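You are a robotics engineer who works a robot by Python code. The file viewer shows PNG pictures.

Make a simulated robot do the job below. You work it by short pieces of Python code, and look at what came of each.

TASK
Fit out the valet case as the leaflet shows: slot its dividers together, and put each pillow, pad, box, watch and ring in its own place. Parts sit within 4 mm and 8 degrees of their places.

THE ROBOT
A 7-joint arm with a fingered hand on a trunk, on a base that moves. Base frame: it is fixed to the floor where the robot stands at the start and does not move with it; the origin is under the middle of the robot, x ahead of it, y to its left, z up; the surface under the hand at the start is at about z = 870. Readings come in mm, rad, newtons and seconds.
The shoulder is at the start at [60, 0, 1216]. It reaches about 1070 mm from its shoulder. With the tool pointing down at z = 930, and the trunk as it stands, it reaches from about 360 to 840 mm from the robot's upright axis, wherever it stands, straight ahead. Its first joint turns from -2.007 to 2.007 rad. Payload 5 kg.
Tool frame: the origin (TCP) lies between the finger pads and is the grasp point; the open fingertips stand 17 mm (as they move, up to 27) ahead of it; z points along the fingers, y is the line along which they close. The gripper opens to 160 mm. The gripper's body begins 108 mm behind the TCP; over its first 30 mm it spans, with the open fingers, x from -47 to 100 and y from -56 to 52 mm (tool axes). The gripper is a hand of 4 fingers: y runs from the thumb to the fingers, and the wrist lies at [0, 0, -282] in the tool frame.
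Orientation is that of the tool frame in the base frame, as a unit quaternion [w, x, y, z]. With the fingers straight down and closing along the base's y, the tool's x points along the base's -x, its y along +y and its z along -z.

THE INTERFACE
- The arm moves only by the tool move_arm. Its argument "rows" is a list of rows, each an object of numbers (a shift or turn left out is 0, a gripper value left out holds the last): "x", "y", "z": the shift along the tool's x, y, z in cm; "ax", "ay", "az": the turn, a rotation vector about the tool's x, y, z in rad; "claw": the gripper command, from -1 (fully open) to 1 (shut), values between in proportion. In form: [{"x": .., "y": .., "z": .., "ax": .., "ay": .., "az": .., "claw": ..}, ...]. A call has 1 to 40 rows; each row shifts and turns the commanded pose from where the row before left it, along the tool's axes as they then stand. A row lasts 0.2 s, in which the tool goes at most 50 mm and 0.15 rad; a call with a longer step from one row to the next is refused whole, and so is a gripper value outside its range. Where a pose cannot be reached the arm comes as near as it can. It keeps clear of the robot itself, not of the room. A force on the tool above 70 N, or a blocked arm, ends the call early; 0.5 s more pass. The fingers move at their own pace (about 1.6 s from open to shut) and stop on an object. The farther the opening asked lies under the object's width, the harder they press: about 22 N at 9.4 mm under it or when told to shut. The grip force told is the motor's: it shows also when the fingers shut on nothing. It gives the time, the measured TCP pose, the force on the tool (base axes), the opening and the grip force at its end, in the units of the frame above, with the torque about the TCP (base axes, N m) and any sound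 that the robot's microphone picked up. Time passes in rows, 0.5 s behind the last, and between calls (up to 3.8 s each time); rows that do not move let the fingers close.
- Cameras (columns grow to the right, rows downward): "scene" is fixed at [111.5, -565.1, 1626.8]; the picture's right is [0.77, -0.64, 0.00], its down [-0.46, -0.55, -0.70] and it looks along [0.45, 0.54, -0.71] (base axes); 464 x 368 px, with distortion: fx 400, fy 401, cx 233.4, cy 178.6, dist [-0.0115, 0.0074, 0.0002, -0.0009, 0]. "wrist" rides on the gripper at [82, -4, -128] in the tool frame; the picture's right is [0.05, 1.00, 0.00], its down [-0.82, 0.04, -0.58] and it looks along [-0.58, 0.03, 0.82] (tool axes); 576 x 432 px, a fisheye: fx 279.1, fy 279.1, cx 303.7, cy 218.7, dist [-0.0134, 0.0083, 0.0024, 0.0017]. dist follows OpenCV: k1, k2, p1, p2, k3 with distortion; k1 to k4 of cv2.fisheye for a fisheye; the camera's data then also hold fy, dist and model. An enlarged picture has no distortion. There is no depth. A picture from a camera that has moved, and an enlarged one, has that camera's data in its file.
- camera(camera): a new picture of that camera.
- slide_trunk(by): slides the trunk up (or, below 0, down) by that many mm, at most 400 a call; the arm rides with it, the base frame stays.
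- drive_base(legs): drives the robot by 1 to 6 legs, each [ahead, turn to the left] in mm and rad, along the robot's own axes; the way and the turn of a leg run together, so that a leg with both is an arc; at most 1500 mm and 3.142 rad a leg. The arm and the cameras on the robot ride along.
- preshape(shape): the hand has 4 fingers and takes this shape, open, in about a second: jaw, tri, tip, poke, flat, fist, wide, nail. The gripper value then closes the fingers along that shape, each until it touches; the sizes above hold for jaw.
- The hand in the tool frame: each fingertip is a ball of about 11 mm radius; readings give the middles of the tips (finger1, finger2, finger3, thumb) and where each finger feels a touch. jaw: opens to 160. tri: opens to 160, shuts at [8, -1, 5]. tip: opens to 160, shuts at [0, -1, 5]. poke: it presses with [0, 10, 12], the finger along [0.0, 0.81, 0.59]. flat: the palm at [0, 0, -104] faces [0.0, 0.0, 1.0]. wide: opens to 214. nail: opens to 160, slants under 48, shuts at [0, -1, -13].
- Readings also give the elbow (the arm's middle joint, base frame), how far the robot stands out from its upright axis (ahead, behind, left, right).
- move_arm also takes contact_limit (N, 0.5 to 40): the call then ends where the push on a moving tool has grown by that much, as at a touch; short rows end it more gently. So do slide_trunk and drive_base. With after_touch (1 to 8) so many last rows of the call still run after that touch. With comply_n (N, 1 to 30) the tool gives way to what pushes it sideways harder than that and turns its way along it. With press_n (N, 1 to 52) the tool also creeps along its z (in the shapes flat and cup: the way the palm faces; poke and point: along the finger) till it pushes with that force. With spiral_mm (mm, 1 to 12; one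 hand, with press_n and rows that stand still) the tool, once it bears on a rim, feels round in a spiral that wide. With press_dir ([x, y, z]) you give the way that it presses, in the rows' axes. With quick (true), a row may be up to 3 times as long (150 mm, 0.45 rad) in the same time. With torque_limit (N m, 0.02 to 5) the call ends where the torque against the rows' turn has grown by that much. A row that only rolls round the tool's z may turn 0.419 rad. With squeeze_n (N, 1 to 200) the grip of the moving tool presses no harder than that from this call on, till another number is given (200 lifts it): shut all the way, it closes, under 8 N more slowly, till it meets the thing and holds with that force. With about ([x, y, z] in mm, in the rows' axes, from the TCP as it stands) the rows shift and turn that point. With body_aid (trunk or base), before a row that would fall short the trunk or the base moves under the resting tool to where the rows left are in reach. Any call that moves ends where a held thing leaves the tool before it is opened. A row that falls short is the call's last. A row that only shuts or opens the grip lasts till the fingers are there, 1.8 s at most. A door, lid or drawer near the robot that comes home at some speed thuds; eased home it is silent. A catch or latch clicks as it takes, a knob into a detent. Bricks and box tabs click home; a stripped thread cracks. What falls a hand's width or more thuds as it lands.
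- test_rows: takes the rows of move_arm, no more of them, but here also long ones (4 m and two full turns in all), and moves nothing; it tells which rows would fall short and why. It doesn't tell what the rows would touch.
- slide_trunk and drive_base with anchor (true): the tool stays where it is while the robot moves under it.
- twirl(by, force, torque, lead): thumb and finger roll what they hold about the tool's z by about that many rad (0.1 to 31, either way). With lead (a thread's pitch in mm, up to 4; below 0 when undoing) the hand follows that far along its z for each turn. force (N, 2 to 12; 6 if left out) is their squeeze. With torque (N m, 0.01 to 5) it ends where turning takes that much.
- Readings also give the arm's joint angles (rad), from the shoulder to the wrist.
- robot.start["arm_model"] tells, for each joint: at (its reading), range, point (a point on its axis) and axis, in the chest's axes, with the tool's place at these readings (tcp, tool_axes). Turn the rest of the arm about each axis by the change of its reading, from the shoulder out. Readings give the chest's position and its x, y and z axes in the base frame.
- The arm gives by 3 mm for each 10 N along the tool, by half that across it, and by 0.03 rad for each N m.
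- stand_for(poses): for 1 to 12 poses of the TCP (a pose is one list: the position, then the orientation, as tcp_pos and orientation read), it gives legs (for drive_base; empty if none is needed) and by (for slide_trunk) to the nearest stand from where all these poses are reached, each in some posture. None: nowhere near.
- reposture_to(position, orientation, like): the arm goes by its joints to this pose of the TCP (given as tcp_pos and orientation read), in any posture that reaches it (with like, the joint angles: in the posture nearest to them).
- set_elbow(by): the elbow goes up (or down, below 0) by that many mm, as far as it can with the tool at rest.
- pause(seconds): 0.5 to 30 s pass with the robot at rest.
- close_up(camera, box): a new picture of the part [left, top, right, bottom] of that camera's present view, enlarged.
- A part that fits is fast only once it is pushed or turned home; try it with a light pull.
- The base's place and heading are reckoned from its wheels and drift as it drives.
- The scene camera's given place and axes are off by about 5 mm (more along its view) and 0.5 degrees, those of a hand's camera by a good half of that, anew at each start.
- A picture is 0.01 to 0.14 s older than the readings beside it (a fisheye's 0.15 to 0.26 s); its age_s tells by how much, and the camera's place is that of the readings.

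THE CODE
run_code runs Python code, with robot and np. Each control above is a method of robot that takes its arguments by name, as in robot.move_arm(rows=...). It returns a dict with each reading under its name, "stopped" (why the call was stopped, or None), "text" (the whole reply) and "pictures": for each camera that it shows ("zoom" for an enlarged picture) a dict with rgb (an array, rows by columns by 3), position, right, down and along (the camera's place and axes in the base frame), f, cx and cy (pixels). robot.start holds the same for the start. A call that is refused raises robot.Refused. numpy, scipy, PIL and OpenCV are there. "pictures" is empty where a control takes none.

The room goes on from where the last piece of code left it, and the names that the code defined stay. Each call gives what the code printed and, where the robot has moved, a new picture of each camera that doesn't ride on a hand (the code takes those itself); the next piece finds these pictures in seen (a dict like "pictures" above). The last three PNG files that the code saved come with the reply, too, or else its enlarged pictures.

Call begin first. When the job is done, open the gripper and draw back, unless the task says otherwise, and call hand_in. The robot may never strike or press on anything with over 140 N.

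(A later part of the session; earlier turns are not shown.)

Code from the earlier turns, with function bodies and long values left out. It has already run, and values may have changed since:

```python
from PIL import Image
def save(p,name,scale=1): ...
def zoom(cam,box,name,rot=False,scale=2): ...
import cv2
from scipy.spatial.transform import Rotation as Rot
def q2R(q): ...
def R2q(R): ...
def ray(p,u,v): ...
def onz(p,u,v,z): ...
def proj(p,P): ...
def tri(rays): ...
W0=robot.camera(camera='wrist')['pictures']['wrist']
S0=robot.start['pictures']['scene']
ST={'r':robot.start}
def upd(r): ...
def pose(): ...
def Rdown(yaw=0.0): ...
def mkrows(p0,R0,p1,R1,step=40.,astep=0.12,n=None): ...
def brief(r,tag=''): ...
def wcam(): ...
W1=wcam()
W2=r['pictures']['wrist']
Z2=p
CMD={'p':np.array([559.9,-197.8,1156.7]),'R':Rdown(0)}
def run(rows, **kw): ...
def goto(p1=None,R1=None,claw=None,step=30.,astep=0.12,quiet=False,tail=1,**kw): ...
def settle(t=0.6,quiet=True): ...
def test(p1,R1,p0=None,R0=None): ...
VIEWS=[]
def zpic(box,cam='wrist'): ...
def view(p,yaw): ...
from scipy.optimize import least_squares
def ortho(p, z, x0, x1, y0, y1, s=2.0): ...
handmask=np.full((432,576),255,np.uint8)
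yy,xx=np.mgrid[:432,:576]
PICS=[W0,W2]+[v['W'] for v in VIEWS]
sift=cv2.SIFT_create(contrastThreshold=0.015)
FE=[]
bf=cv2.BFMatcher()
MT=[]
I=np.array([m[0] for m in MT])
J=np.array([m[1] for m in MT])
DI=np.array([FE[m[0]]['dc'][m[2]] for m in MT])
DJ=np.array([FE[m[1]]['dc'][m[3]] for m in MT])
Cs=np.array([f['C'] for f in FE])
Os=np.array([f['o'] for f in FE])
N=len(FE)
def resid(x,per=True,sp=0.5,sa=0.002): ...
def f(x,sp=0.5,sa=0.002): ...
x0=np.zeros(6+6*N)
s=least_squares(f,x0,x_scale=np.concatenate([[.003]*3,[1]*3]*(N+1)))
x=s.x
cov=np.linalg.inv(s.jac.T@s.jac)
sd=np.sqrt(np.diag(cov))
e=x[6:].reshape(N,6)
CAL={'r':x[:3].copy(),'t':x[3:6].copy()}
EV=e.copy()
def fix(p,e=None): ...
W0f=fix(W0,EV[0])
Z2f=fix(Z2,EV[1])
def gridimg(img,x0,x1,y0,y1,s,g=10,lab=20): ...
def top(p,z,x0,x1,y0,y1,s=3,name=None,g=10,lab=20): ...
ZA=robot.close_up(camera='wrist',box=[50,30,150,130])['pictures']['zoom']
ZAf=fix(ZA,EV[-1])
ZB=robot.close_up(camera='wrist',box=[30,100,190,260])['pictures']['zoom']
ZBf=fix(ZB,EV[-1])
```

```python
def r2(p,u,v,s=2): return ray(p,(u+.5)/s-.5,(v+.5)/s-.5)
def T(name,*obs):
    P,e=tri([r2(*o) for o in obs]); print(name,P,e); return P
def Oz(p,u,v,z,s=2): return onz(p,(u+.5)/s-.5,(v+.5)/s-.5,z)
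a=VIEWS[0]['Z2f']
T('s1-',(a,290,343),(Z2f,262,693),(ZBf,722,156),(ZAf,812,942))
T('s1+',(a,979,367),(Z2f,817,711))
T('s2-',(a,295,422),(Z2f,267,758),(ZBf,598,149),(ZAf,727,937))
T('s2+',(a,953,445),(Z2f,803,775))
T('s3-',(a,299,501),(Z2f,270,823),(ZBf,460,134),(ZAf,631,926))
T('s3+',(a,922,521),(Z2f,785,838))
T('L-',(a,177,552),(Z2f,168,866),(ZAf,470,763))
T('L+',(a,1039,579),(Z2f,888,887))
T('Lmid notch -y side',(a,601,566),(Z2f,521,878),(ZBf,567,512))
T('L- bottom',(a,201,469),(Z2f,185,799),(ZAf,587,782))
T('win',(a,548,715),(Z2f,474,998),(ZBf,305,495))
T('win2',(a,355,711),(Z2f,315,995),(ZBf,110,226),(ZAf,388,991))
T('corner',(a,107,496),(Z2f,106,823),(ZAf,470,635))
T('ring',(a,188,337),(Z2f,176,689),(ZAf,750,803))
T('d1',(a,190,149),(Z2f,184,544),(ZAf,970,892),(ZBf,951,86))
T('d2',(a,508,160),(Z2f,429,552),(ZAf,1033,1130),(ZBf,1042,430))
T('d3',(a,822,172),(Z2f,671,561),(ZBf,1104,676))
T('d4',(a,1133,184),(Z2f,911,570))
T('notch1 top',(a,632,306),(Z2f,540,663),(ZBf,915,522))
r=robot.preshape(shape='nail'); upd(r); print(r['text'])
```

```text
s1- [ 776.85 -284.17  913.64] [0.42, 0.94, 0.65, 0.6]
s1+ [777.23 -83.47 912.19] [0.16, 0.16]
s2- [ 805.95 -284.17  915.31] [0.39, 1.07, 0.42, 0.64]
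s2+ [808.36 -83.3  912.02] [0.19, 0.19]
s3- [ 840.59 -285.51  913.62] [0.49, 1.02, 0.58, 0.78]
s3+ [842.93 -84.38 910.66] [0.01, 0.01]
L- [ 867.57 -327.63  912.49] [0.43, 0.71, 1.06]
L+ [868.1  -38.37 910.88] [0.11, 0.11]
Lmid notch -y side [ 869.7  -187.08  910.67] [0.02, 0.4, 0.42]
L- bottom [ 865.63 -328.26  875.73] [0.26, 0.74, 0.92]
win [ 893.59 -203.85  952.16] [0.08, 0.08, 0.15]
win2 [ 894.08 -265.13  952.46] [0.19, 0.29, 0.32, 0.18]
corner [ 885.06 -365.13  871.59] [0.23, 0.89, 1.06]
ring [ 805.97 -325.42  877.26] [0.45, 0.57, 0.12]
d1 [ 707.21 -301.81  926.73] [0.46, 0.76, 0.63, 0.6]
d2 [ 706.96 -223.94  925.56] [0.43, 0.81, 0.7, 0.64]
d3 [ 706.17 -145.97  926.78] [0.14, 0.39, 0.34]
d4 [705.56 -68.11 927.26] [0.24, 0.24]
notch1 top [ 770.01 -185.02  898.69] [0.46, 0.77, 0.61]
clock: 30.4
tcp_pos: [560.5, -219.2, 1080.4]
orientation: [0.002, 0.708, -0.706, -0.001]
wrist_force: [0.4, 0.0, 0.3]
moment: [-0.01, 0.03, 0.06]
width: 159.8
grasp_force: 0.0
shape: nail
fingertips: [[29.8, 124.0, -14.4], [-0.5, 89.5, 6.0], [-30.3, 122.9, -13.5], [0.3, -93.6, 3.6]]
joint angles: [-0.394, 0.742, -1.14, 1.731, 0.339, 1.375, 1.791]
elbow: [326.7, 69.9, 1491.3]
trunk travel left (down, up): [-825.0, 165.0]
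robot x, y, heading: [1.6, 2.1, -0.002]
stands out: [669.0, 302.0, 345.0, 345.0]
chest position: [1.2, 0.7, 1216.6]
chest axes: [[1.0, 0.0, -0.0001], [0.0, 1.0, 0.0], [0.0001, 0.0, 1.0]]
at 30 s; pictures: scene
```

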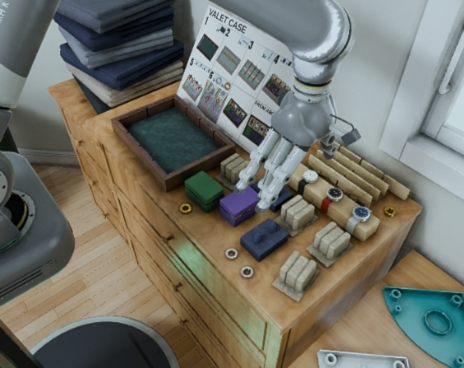

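```python
def claw_for(w): return float(np.clip(1-2*w/160.,-1,1))
def grip(w,quiet=False,**kw):
    r=run([dict(claw=claw_for(w))]+[dict(x=0.)],**kw)
    if not quiet: brief(r); print('   tips',r['fingertips'],[l for l in r['text'].split('\n') if 'touch' in l])
    return r
def shape(s):
    r=upd(robot.preshape(shape=s)); return r
goto([540,-150,1080],Rdown(-180),quiet=True); goto([560,-100,1100],Rdown(-40))
ims=[]
def handshot():
    c=proj(S0,CMD['p']+[0,0,70])[0]
    p=robot.close_up(camera='scene',box=[int(c[0]-55),int(max(0,c[1]-55)),int(c[0]+55),int(max(0,c[1]-55)+110)])['pictures']['zoom']
    return p
HS={}
for s in ('nail','tip','tri','jaw'):
    shape(s); grip(8); settle(); HS[s]=(handshot(),wcam(),ST['r'])
Image.fromarray(np.vstack([np.hstack([HS[s][0]['rgb'] for s in ('nail','tip')]),np.hstack([HS[s][0]['rgb'] for s in ('tri','jaw')])]).astype(np.uint8)).resize((1392,1104),Image.LANCZOS).save('a.png')
Image.fromarray(np.vstack([np.hstack([HS[s][1]['rgb'] for s in ('nail','tip')]),np.hstack([HS[s][1]['rgb'] for s in ('tri','jaw')])]).astype(np.uint8)).save('b.png')
print(HS['jaw'][0]['rgb'].shape)
```

```text
t 38.3 p [560.4, -99.1, 1100.5] yaw -39.88 tilt 0.11 F [0.7, 1.1, 0.0] M [-0.02, -0.01, 0.0] w 159.8 g 0.0 
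 t 42.9 p [560.2, -99.2, 1100.4] yaw -39.99 tilt 0.26 F [0.4, -0.1, -0.4] M [0.0, -0.01, -0.01] w 7.5 g 0.1 
   tips [[30.2, 120.7, -10.4], [-0.5, 13.6, -11.2], [-29.7, 120.8, -10.7], [0.6, -16.5, -13.8]] []
 t 48.1 p [560.3, -99.2, 1100.4] yaw -39.99 tilt 0.26 F [0.6, 0.3, 0.2] M [-0.01, 0.0, 0.01] w 8.5 g 0.1 
   tips [[30.0, 124.0, -14.0], [-0.1, 12.2, 5.7], [-29.9, 121.3, -11.7], [0.1, -16.9, 3.7]] []
 t 53.1 p [560.3, -99.2, 1100.4] yaw -39.99 tilt 0.26 F [0.4, 0.1, 0.1] M [0.01, 0.01, 0.0] w 7.2 g 0.1 
   tips [[29.8, 12.9, 6.3], [-0.3, 12.4, 5.1], [-30.6, 125.2, -15.1], [-0.5, -16.5, 4.1]] []
 t 58.1 p [560.3, -99.2, 1100.4] yaw -39.99 tilt 0.26 F [0.7, -0.4, 0.0] M [-0.01, -0.01, -0.03] w 8.2 g 0.0 
   tips [[29.3, 13.7, 6.1], [0.0, 14.1, 6.2], [-30.6, 14.1, 6.2], [0.2, -16.8, 4.0]] []
(374, 464, 3)
at 59 s; pictures: scene, a.png, b.png
```

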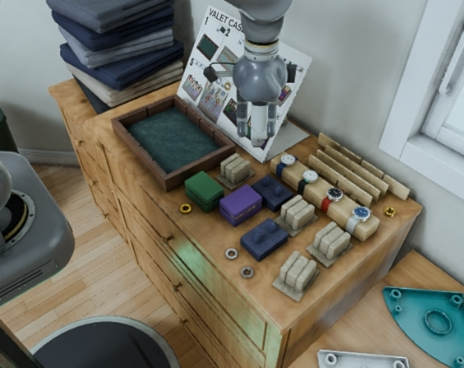

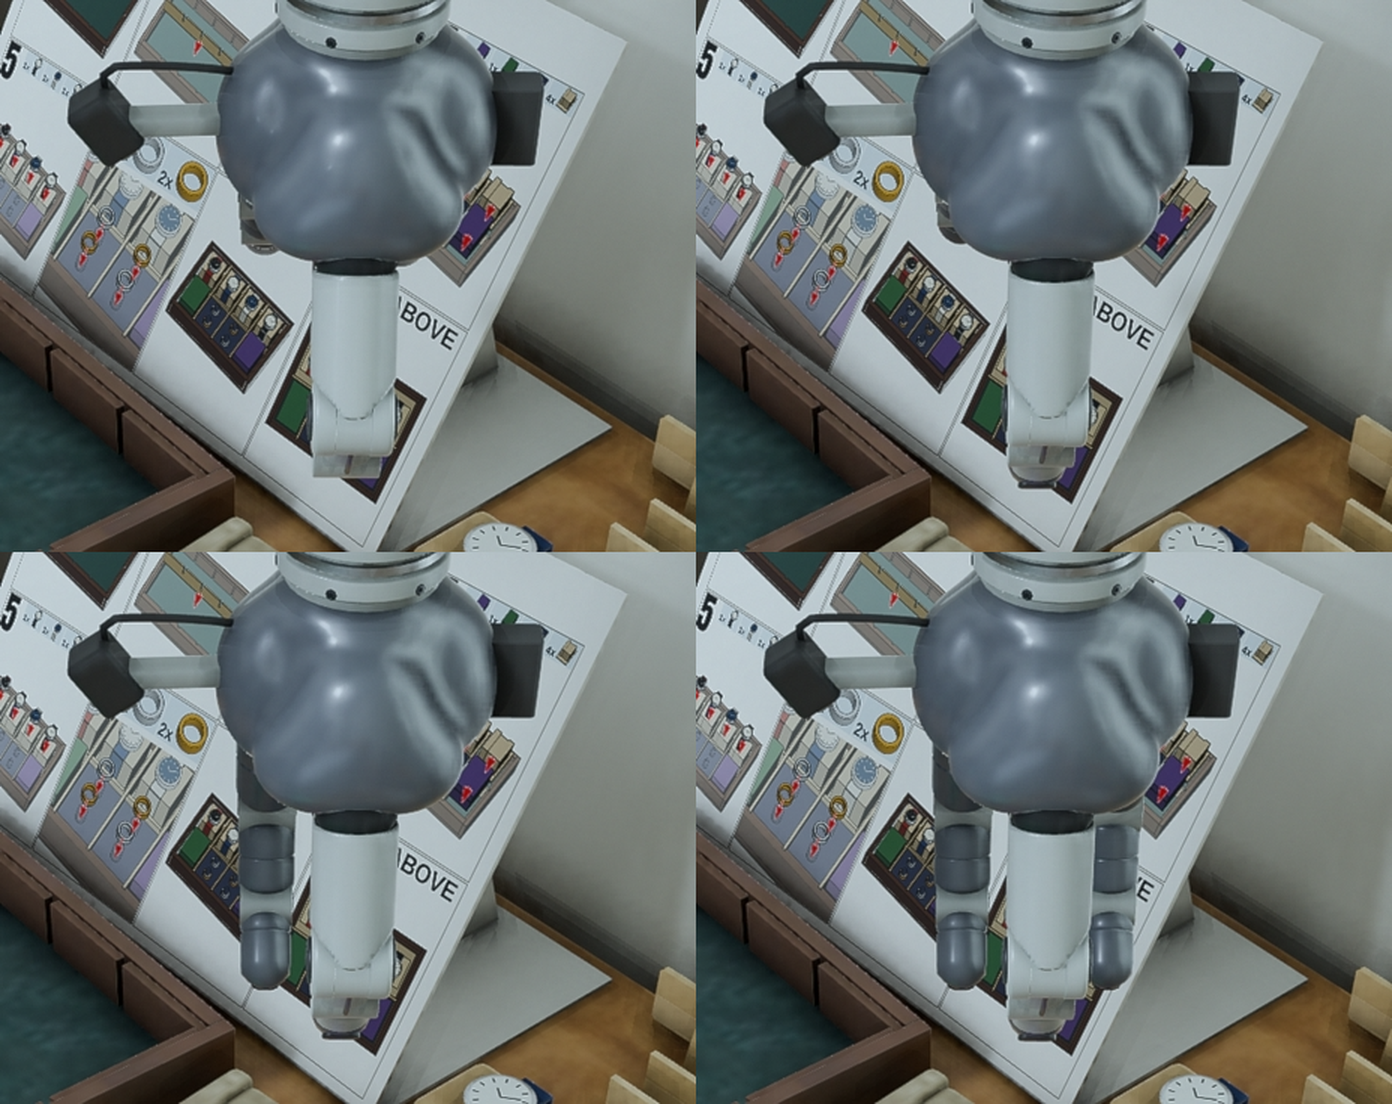

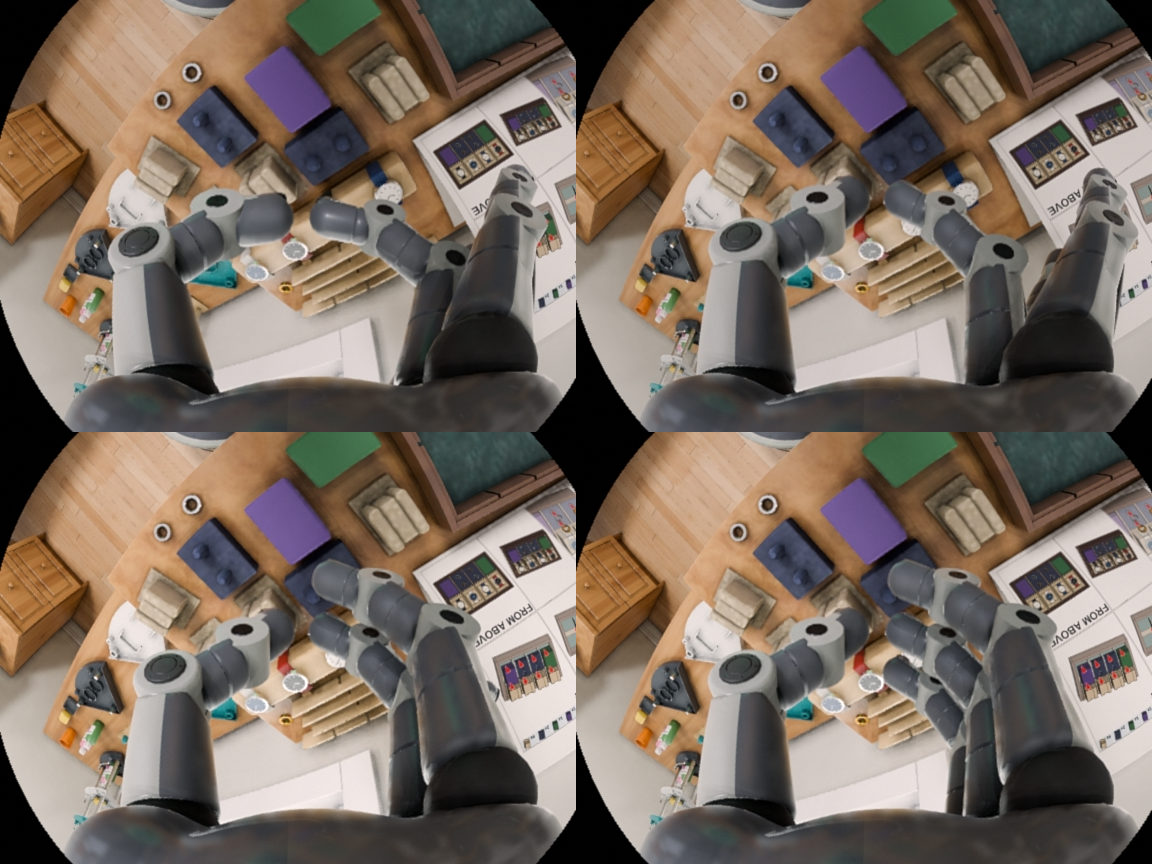

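```python
def plane_img(p,O,U,V,u0,u1,v0,v1,s=4,g=10,lab=20):
    us=u0+(np.arange(int((u1-u0)*s))+.5)/s; vs=v0+(np.arange(int((v1-v0)*s))+.5)/s
    Vv,Uu=np.meshgrid(vs,us,indexing='ij')
    P=np.array(O)+Uu.ravel()[:,None]*np.array(U)+Vv.ravel()[:,None]*np.array(V)
    uv=proj(p,P).astype(np.float32)
    img=cv2.remap(np.asarray(p['rgb']).astype(np.uint8),uv[:,0].reshape(Uu.shape),uv[:,1].reshape(Uu.shape),cv2.INTER_CUBIC)
    if g:
        ov=img.copy()
        for a in range(int(np.ceil(u0/g))*g,int(u1)+1,g): cv2.line(ov,(int(round((a-u0)*s-.5)),0),(int(round((a-u0)*s-.5)),img.shape[0]),(0,255,255),1)
        for a in range(int(np.ceil(v0/g))*g,int(v1)+1,g): cv2.line(ov,(0,int(round((a-v0)*s-.5))),(img.shape[1],int(round((a-v0)*s-.5))),(0,255,255),1)
        img=cv2.addWeighted(img,.75,ov,.25,0)
        for a in range(int(np.ceil(u0/lab))*lab,int(u1)+1,lab): cv2.putText(img,str(a),(int((a-u0)*s)-10,12),0,.42,(255,255,0),1,cv2.LINE_AA)
        for a in range(int(np.ceil(v0/lab))*lab,int(v1)+1,lab): cv2.putText(img,str(a),(2,int((a-v0)*s)+4),0,.42,(255,255,0),1,cv2.LINE_AA)
    return img
goto([540,-150,1100],Rdown(-130)); settle()
ims=[]
for s in ('jaw','nail'):
    if s!='jaw': shape(s); grip(8); settle()
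    p=handshot(); R=CMD['R']
    ims.append(plane_img(p,CMD['p'],R[:,1],R[:,2],-100,100,-170,40,3.5))
    HS[s+'2']=p
Image.fromarray(np.hstack(ims)).save('a.png')
save(HS['jaw2'],'b.png',2)
```

```text
t 62.0 p [540.5, -148.4, 1100.1] yaw -129.95 tilt 0.11 F [0.5, 0.8, 0.1] M [-0.01, 0.02, 0.0] w 8.8 g 0.0 
 t 66.9 p [540.5, -148.5, 1100.2] yaw -129.84 tilt 0.11 F [0.7, -0.9, 0.0] M [-0.01, -0.06, -0.02] w 8.3 g 0.1 
   tips [[30.3, 124.2, -15.4], [0.1, 15.0, -10.0], [-29.8, 125.8, -14.9], [0.0, -17.8, -13.4]] []
at 68 s; pictures: scene, a.png, b.png
```

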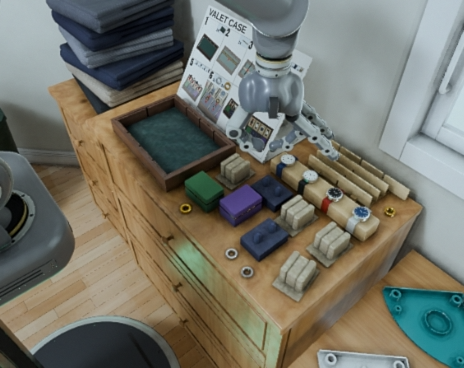

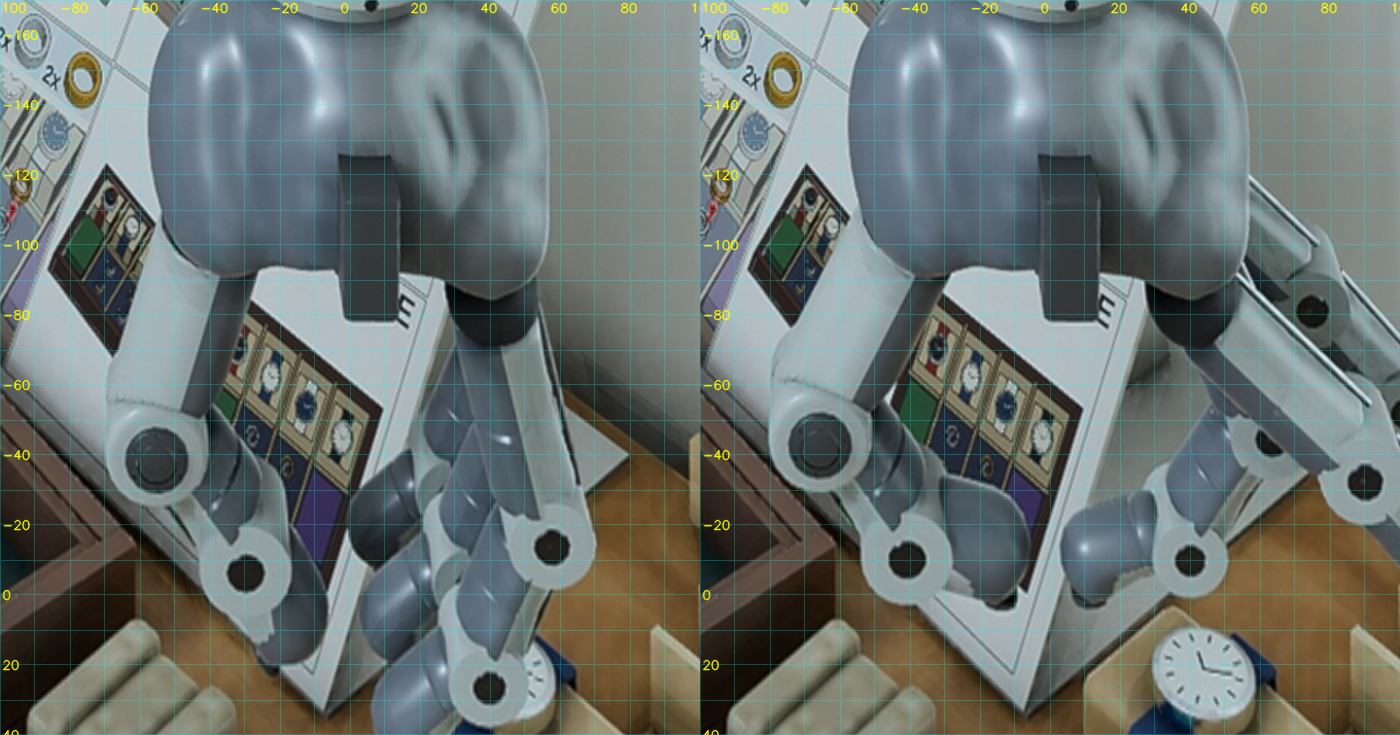

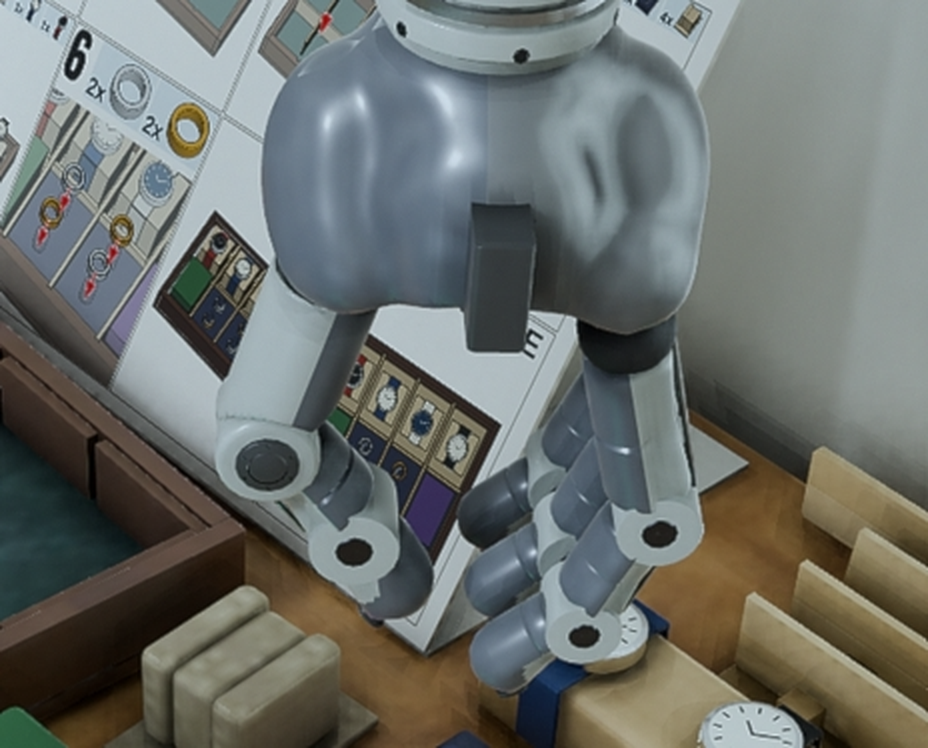

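```python
shape('jaw')
goto([660,-130,1060],Rdown(-30)); settle(1)
W=fix(wcam()); save(W,'w.png',2)
def zat(P,half=40,cam='wrist',Wp=None):
    # enlarged picture round the world point P; 'half' in px of the undistorted picture
    if cam=='wrist':
        Wp=Wp or wcam(); q=dict(Wp); q['model']=None; q['dist']=None
        c=proj(Wp,P)[0]
    else: c=proj(S0,P)[0]
    w,h=(576,432) if cam=='wrist' else (464,368)
    b=[float(max(0,c[0]-half)),float(max(0,c[1]-half)),float(min(w,c[0]+half)),float(min(h,c[1]+half))]
    p=robot.close_up(camera=cam,box=[int(round(t)) for t in b])['pictures']['zoom']
    return fix(p) if cam=='wrist' else p
ZW=zat([894,-204,952],35); save(ZW,'a.png',2); print(ZW['f'],proj(ZW,[894,-204,952])*2)
```

```text
t 72.0 p [659.9, -129.2, 1058.9] yaw -29.80 tilt 0.36 F [0.3, 0.1, 0.1] M [-0.05, 0.01, 0.04] w 159.8 g 0.0 
1967.4 [[533.   514.85]]
at 73 s; pictures: scene, w.png, a.png
```

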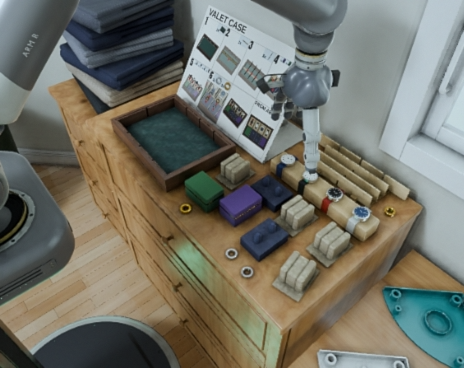

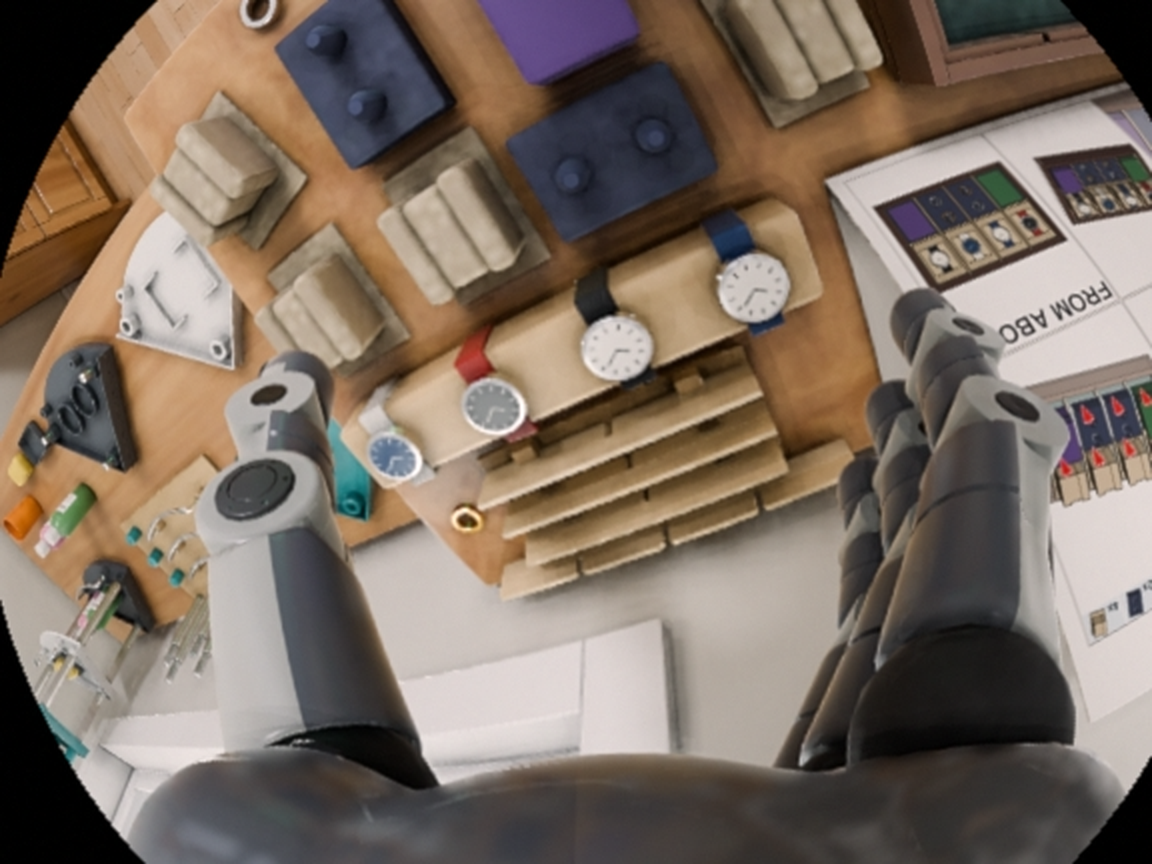

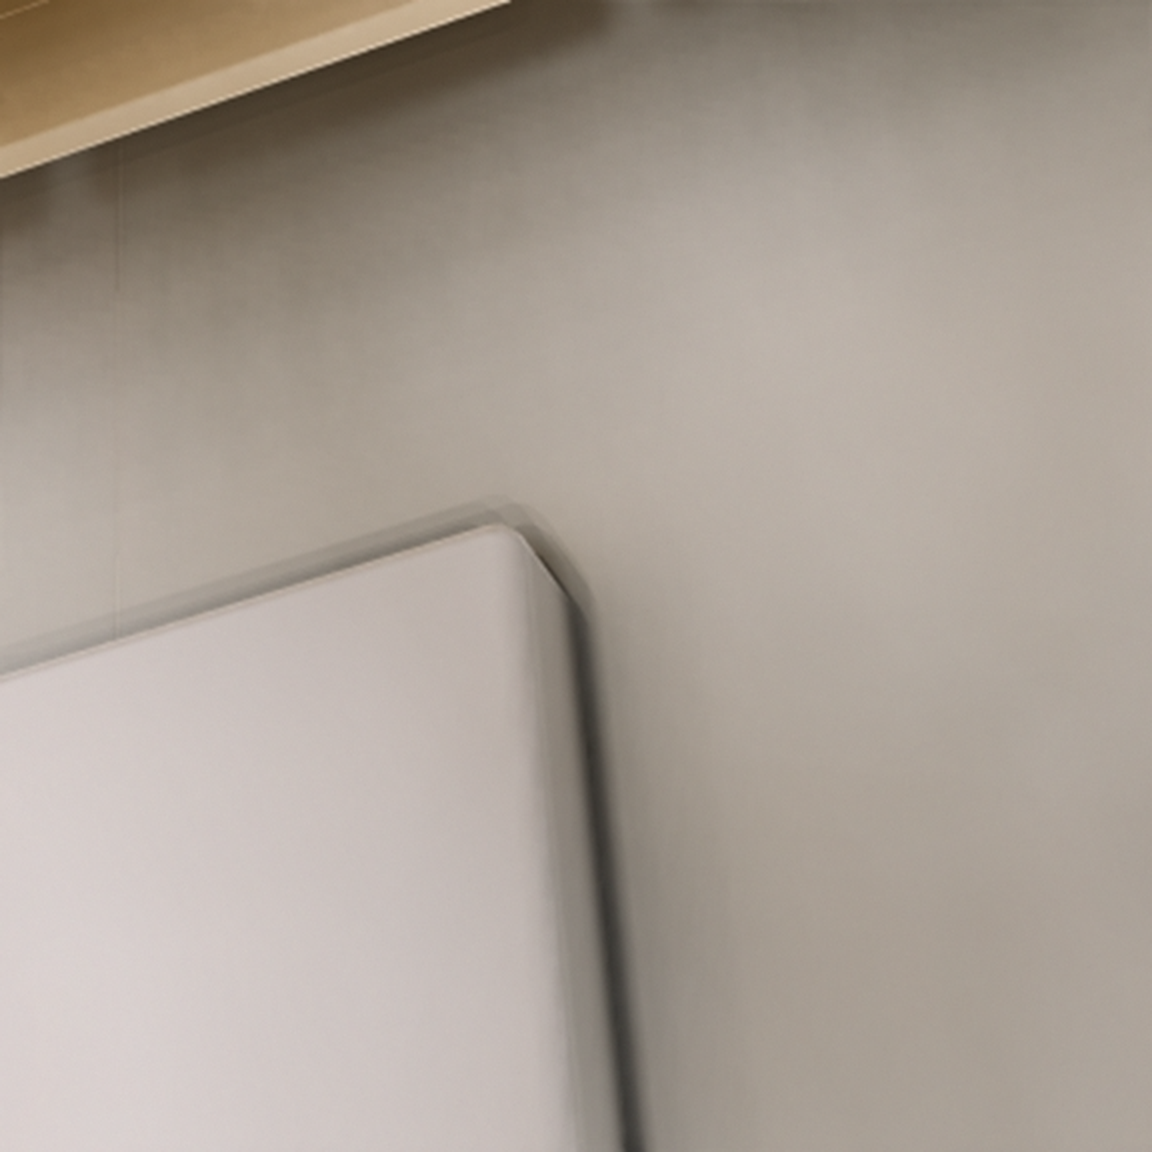

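```python
for uv in ((515,530),(570,600)):
    o,d=r2(ZW,*uv); print(o+d*(-203.5-o[1])/d[1], o+d*(951.5-o[2])/d[2])
# seam on the wall
for uv in ((119,300),(118,630)):
    o,d=r2(ZW,*uv); print('seam',o+d*(910-o[0])/d[0])
o,d=r2(a,403,650); print(o+d*(910-o[0])/d[0])
T('leaf top',(W,1093,723),(S0,312,58,1),(W0f,432,762))
T('leaf bottom',(W,824,181),(S0,263,163,1),(W0f,464,394))
T('leaf top left',(S0,209,5,1),(fix(W1),1100,690))
print(robot.stand_for(poses=[[866,-66,905]+R2q(Rot.from_euler('y',-24,degrees=True).as_matrix()@Rdown(-90)),[840,-185,905]+R2q(Rdown(-90))])['text'])
print(Rot.from_euler('y',-24,degrees=True).as_matrix()@Rdown(-90))
```

```text
[ 887.2  -203.5   958.26] [ 895.98 -206.77  951.5 ]
[ 900.44 -203.5   957.51] [ 908.57 -206.4   951.5 ]
seam [ 910.   -257.12  895.44]
seam [ 910.   -257.04  938.26]
[ 910.   -253.53  916.28]
leaf top [ 830.38    1.14 1137.03] [1.39, 2.84, 2.48]
leaf bottom [682.22  -1.73 873.14] [0.41, 0.39, 0.48]
leaf top left [ 822.8   409.71 1136.02] [0.2, 0.2]
legs: [[0.0, -0.785], [106.1, 0.0], [0.0, 0.785]]
by: 0.0
[[-0.    0.91  0.41]
 [ 1.    0.    0.  ]
 [-0.    0.41 -0.91]]
at 73 s; pictures: scene
```

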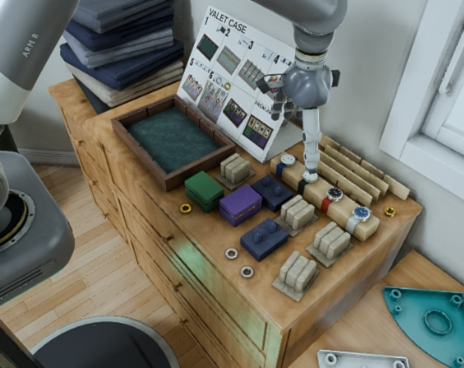

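```python
def Rt(yaw,tilt=0.,roll=0.):
    # tilt: top of the hand toward the robot (about base y); roll: about base x
    return Rot.from_euler('x',roll,degrees=True).as_matrix()@Rot.from_euler('y',-tilt,degrees=True).as_matrix()@Rdown(yaw)
test([866,-130,905],Rt(-90,22)); test([840,-160,905],Rt(-90,6)); test([840,-160,960],Rt(-90,6)); test([806,-184,905],Rt(-270,0)); test([806,-325,872],Rt(0,0)); test([707,-302,922],Rt(0,0))
print(robot.stand_for(poses=[[806,-325,872]+R2q(Rdown(0)),[840,-185,905]+R2q(Rdown(-90)),[450,330,900]+R2q(Rdown(0)),[420,-170,872]+R2q(Rdown(0)),[420,0,872]+R2q(Rdown(0))])['text'])
save(zat([800,-100,885],70),'a.png',2)
save(zat([750,-185,885],60),'b.png',2)
```

```text
every row is in reach
fingertips at the last pose, as now bent (base frame): [[952.0, -99.0, 933.0], [953.0, -129.0, 933.0], [953.0, -159.0, 932.0], [782.0, -130.0, 866.0]]
every row is in reach
fingertips at the last pose, as now bent (base frame): [[931.0, -129.0, 908.0], [932.0, -159.0, 908.0], [932.0, -189.0, 907.0], [748.0, -160.0, 891.0]]
every row is in reach
fingertips at the last pose, as now bent (base frame): [[931.0, -129.0, 963.0], [932.0, -159.0, 963.0], [932.0, -189.0, 962.0], [748.0, -159.0, 946.0]]
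would fall short: row 12, 13, 14, 15 (row 12: joint 7 at its end (1 is at the shoulder); short by 5.0 mm and 0.052 rad; another posture of the arm reaches the last pose; with body_aid the robot looks for a place from which the rows are in reach)
fingertips at the last pose, as now bent (base frame): [[717.0, -214.0, 900.0], [716.0, -184.0, 899.0], [715.0, -154.0, 898.0], [900.0, -183.0, 901.0]]
would fall short: row 7 (row 7: the arm is stretched; short by 44.0 mm and 0.07 rad; no clear posture reaches the last pose from here; it does with the base 100.0 mm ahead and 0.0 to the left; it does with the tool turned by [0.0, -0.524, 0.0] rad about the base axes; with body_aid the robot looks for a place from which the rows are in reach)
fingertips at the last pose, as now bent (base frame): [[777.0, -235.0, 866.0], [807.0, -234.0, 866.0], [837.0, -233.0, 865.0], [807.0, -418.0, 869.0]]
every row is in reach
fingertips at the last pose, as now bent (base frame): [[678.0, -212.0, 916.0], [708.0, -211.0, 916.0], [738.0, -211.0, 915.0], [708.0, -395.0, 919.0]]
legs: [[0.0, -0.785], [106.1, 0.0], [0.0, 0.785]]
by: 0.0
at 73 s; pictures: scene, a.png, b.png
```

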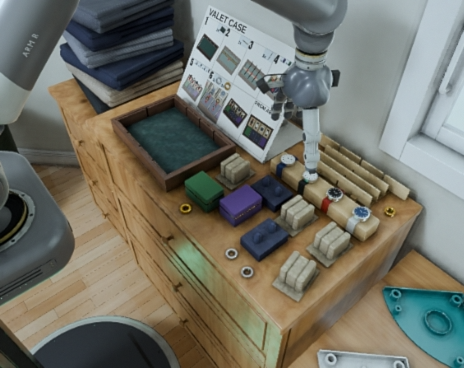

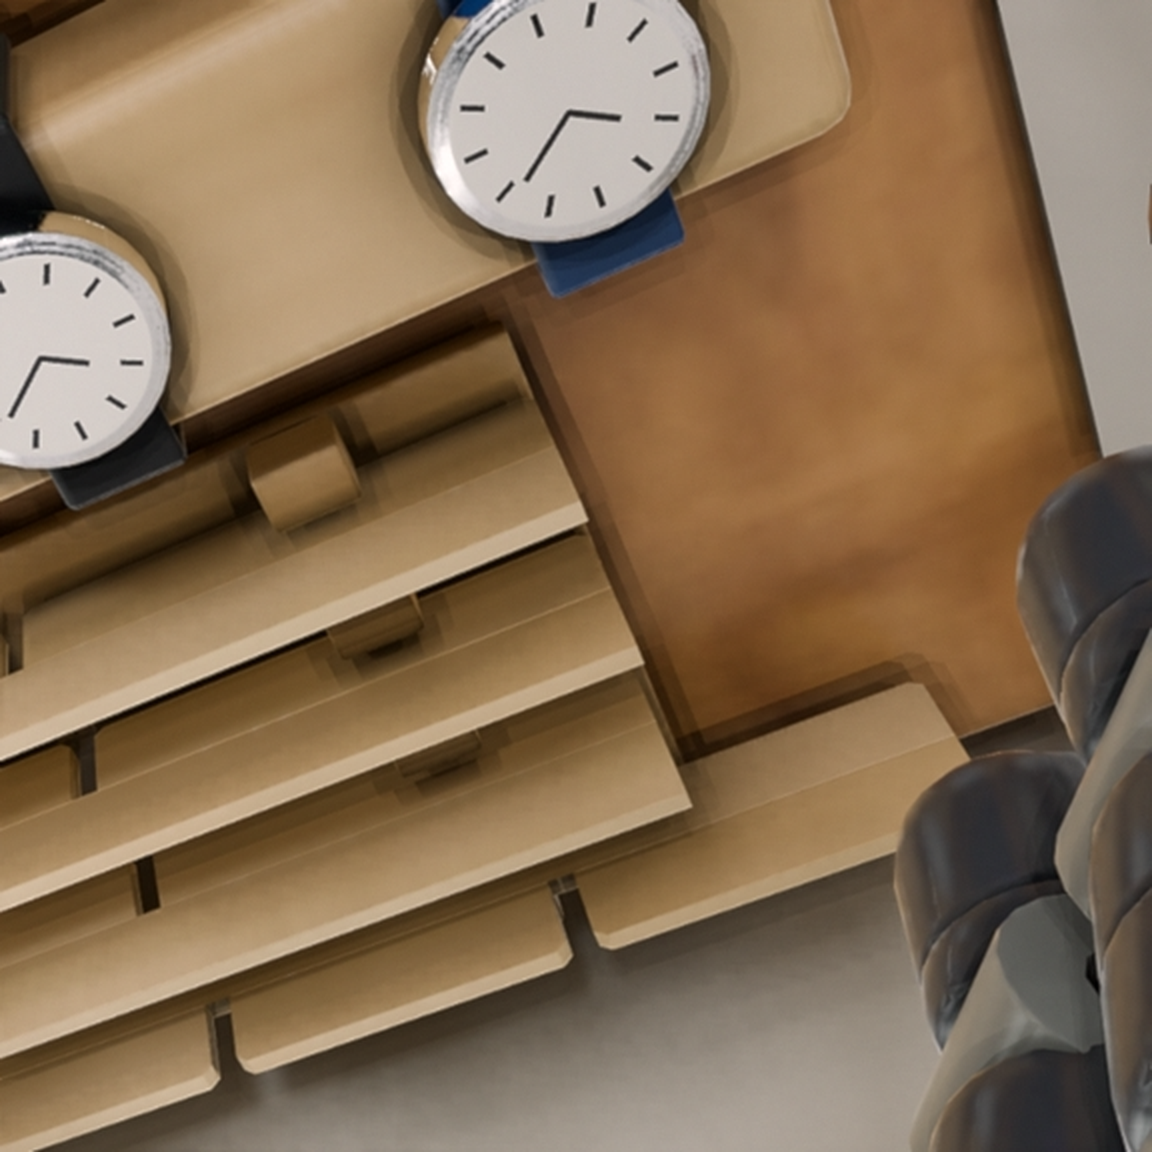

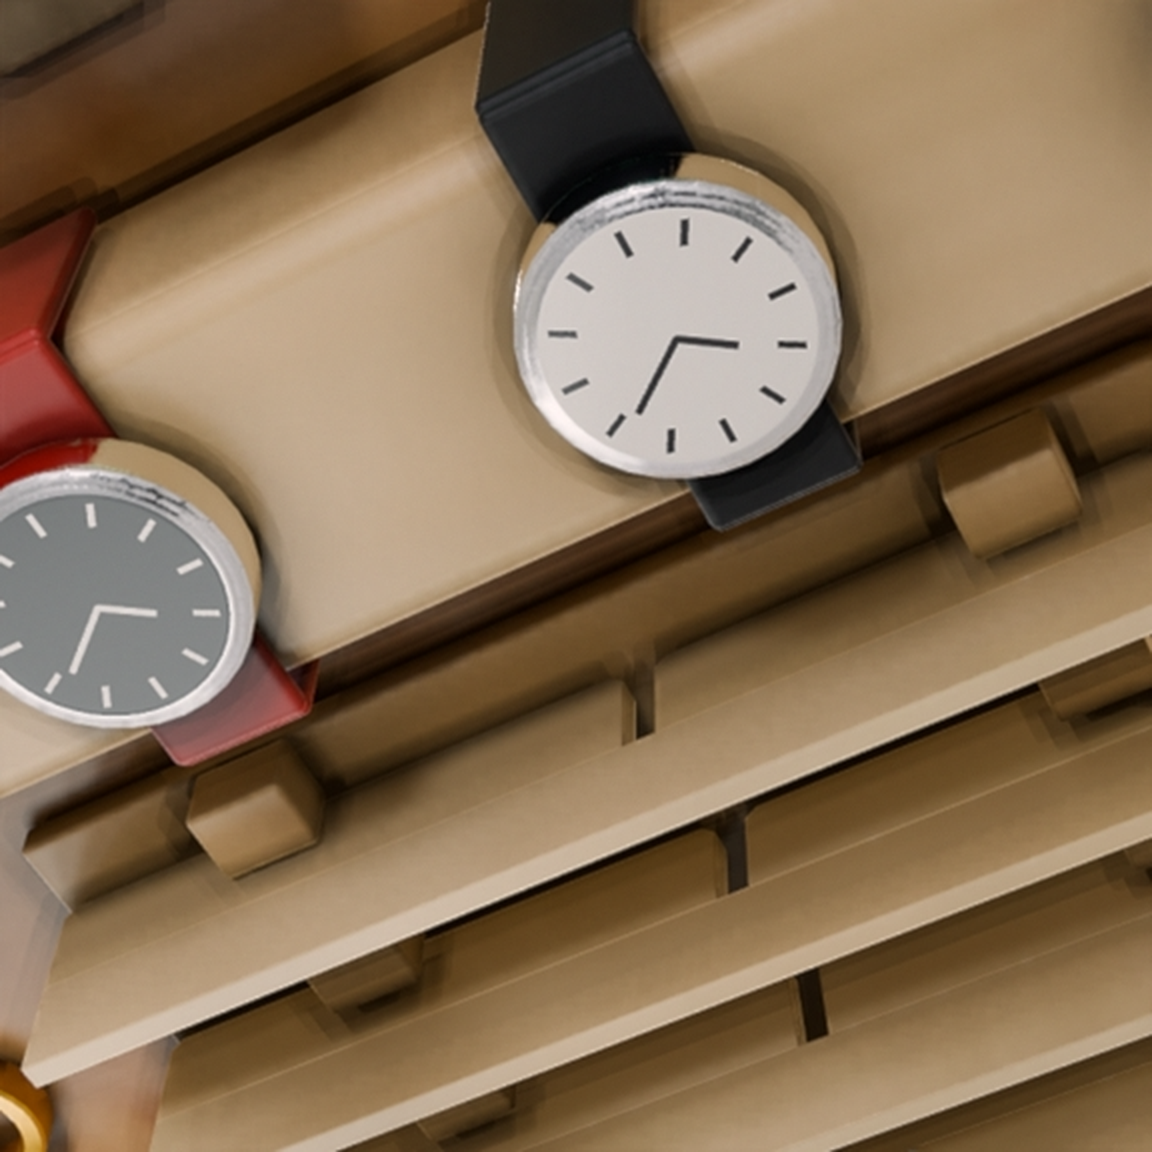

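```python
ZS=zat([815,-280,890],28,'scene'); save(ZS,'c.png',2.4)
grip(10,quiet=True)
goto([760,-170,1030],Rdown(-90)); goto([800,-150,990],Rdown(-90)); settle(1)
W=wcam(); Wf=fix(W); save(W,'w.png',2)
ZR=zat([815,-105,890],85,Wp=W); save(ZR,'a.png',2)
save(ZS,'c.png',2.4)
```

```text
t 79.2 p [760.9, -169.5, 1029.9] yaw -89.92 tilt 0.36 F [-0.2, 0.1, 0.4] M [-0.03, 0.01, -0.01] w 10.0 g 0.0 
 t 80.0 p [800.0, -149.3, 989.2] yaw -89.84 tilt 0.47 F [-0.7, 1.2, 0.3] M [0.01, 0.02, -0.02] w 10.0 g 0.1
at 81 s; pictures: scene, w.png, a.png, c.png
```

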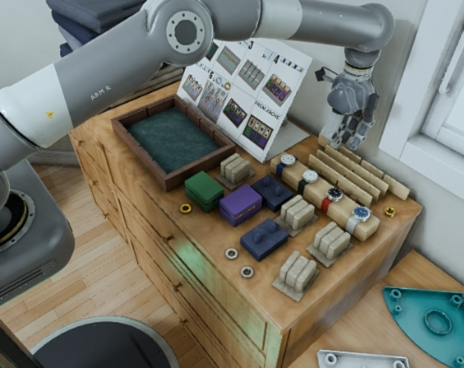

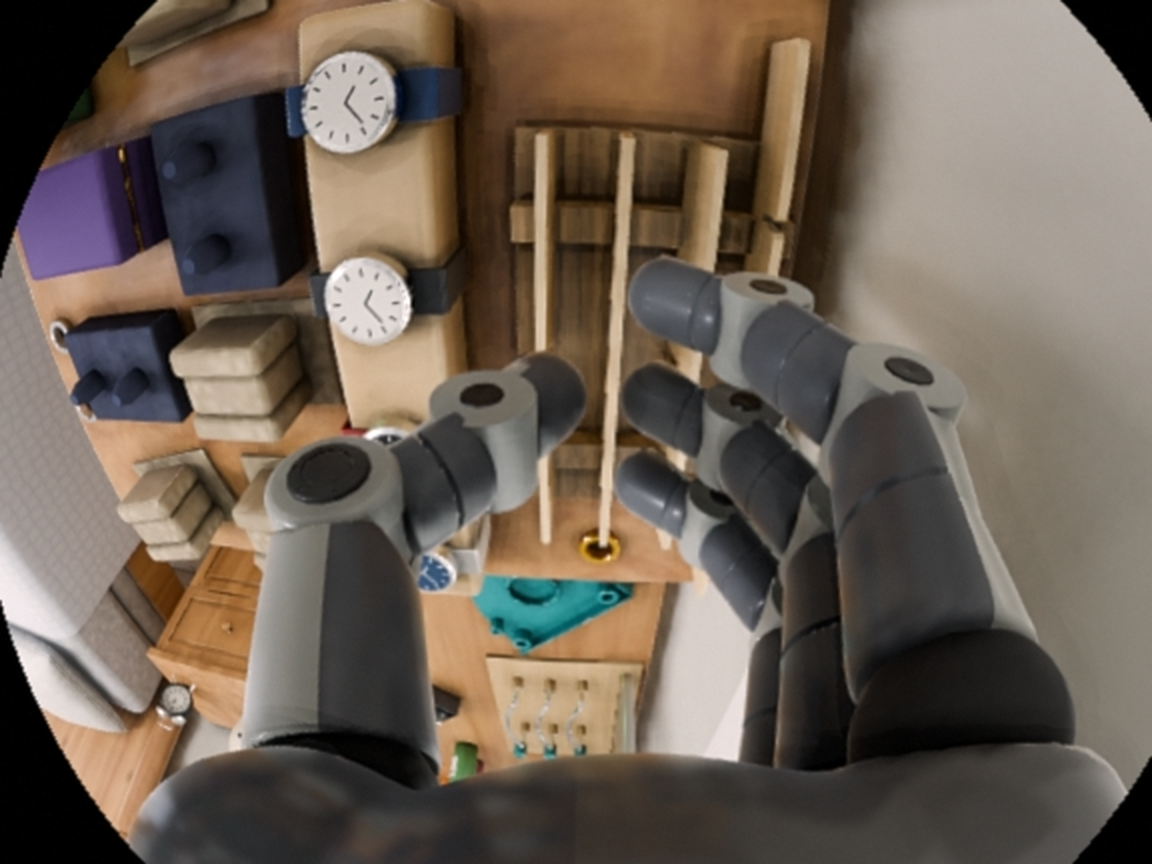

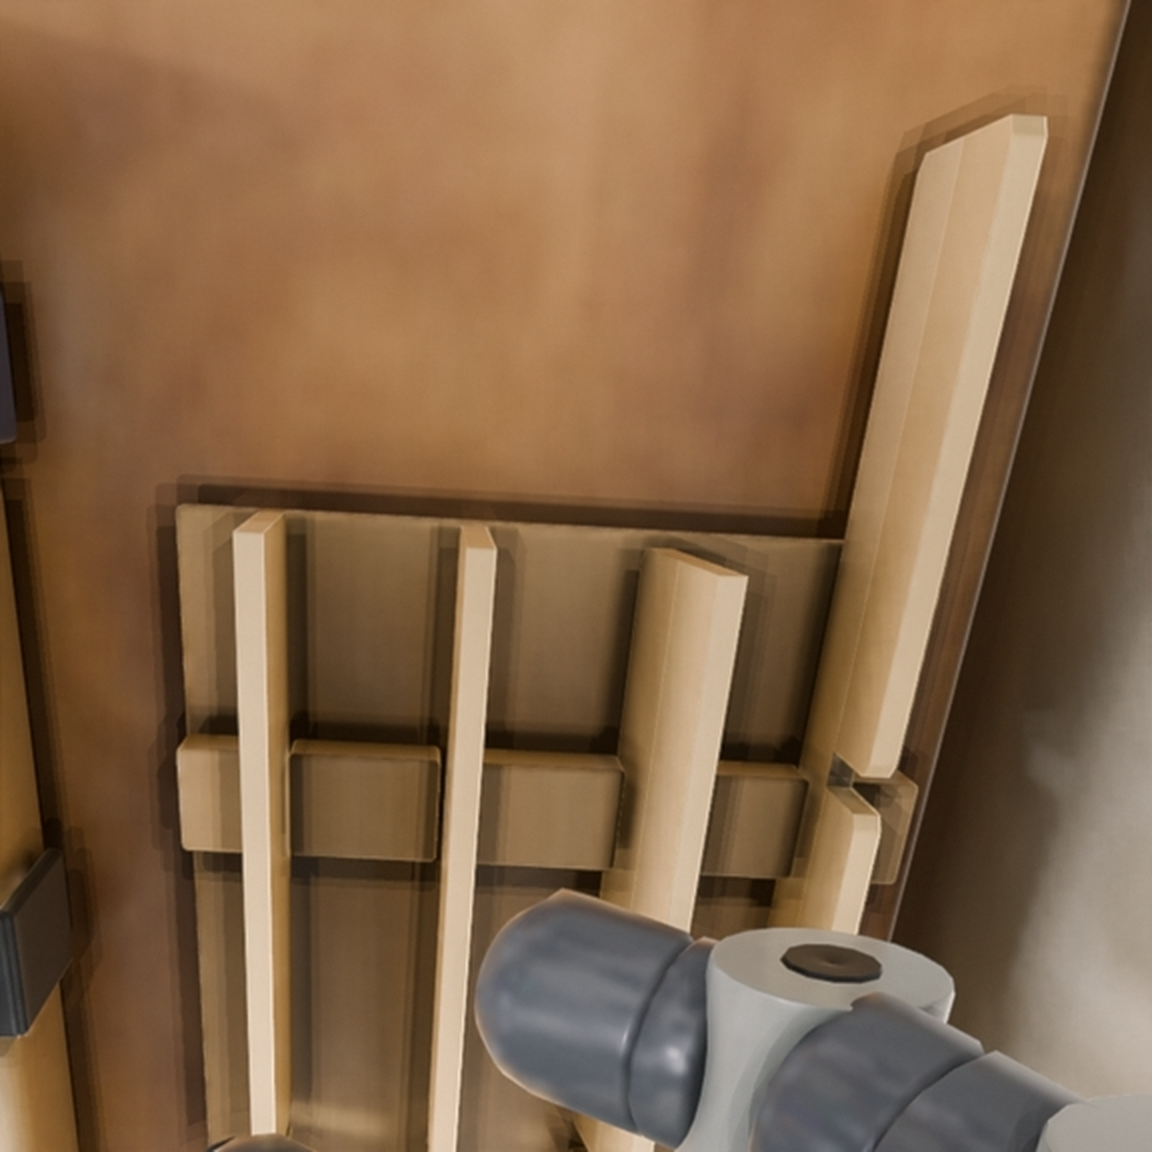

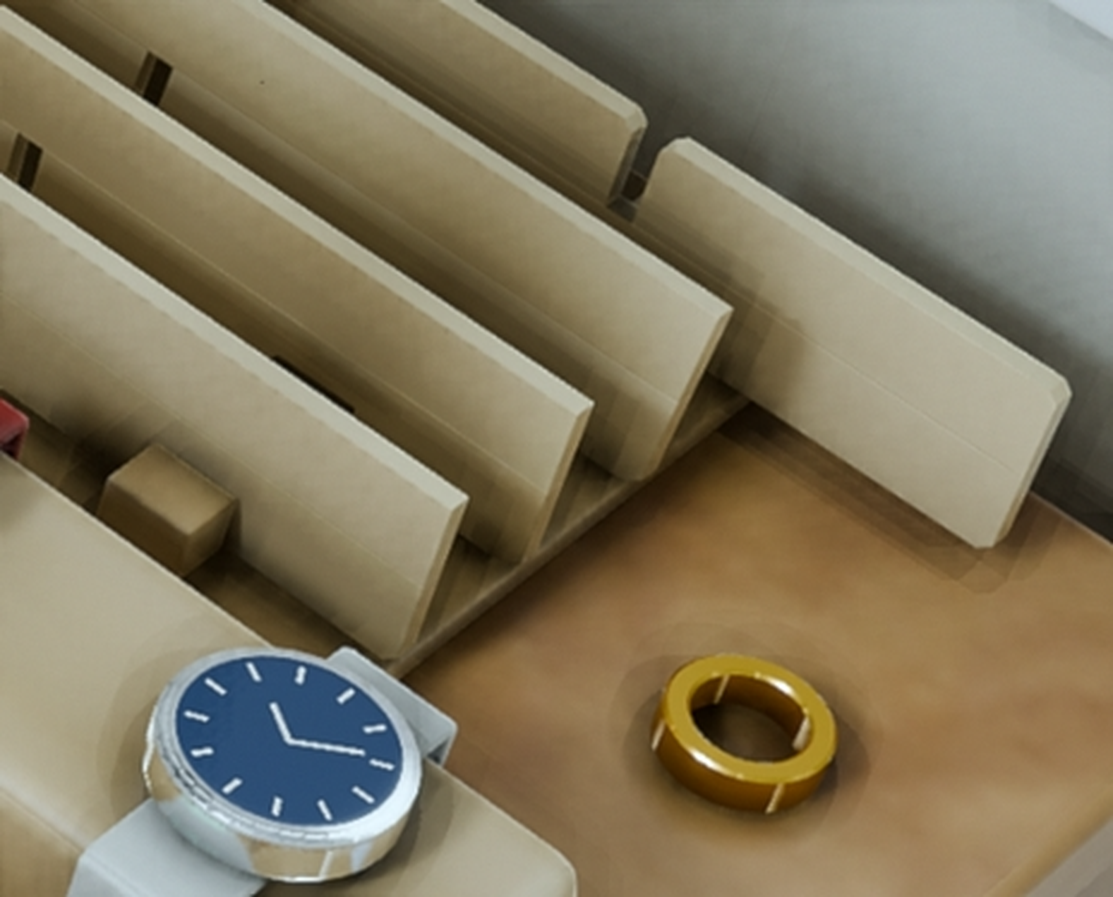

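```python
T('s1+ far',(a,979,367),(Z2f,817,711),(ZR,264,532))
T('s2+ far',(a,953,445),(Z2f,803,775),(ZR,496,547))
T('s3+ far',(a,922,521),(Z2f,785,838),(ZR,747,576))
T('block front +y top',(a,861,265),(Z2f,726,628),(ZR,178,750))
T('base corner',(a,955,240),(Z2f,805,612),(ZR,178,506))
top(ZR,912,750,890,-160,-30,7,'a.png',5,10); top(ZR,887,750,890,-160,-30,7,'b.png',5,10)
```

```text
s1+ far [776.17 -84.52 913.8 ] [0.41, 0.57, 0.89]
s2+ far [806.67 -84.55 914.2 ] [0.44, 0.57, 0.86]
s3+ far [840.34 -85.97 913.61] [0.36, 0.71, 1.01]
block front +y top [ 759.3  -117.15  888.25] [0.45, 0.87, 1.24]
base corner [758.98 -84.99 874.17] [1.4, 1.0, 1.03]
at 81 s; pictures: a.png, b.png
```

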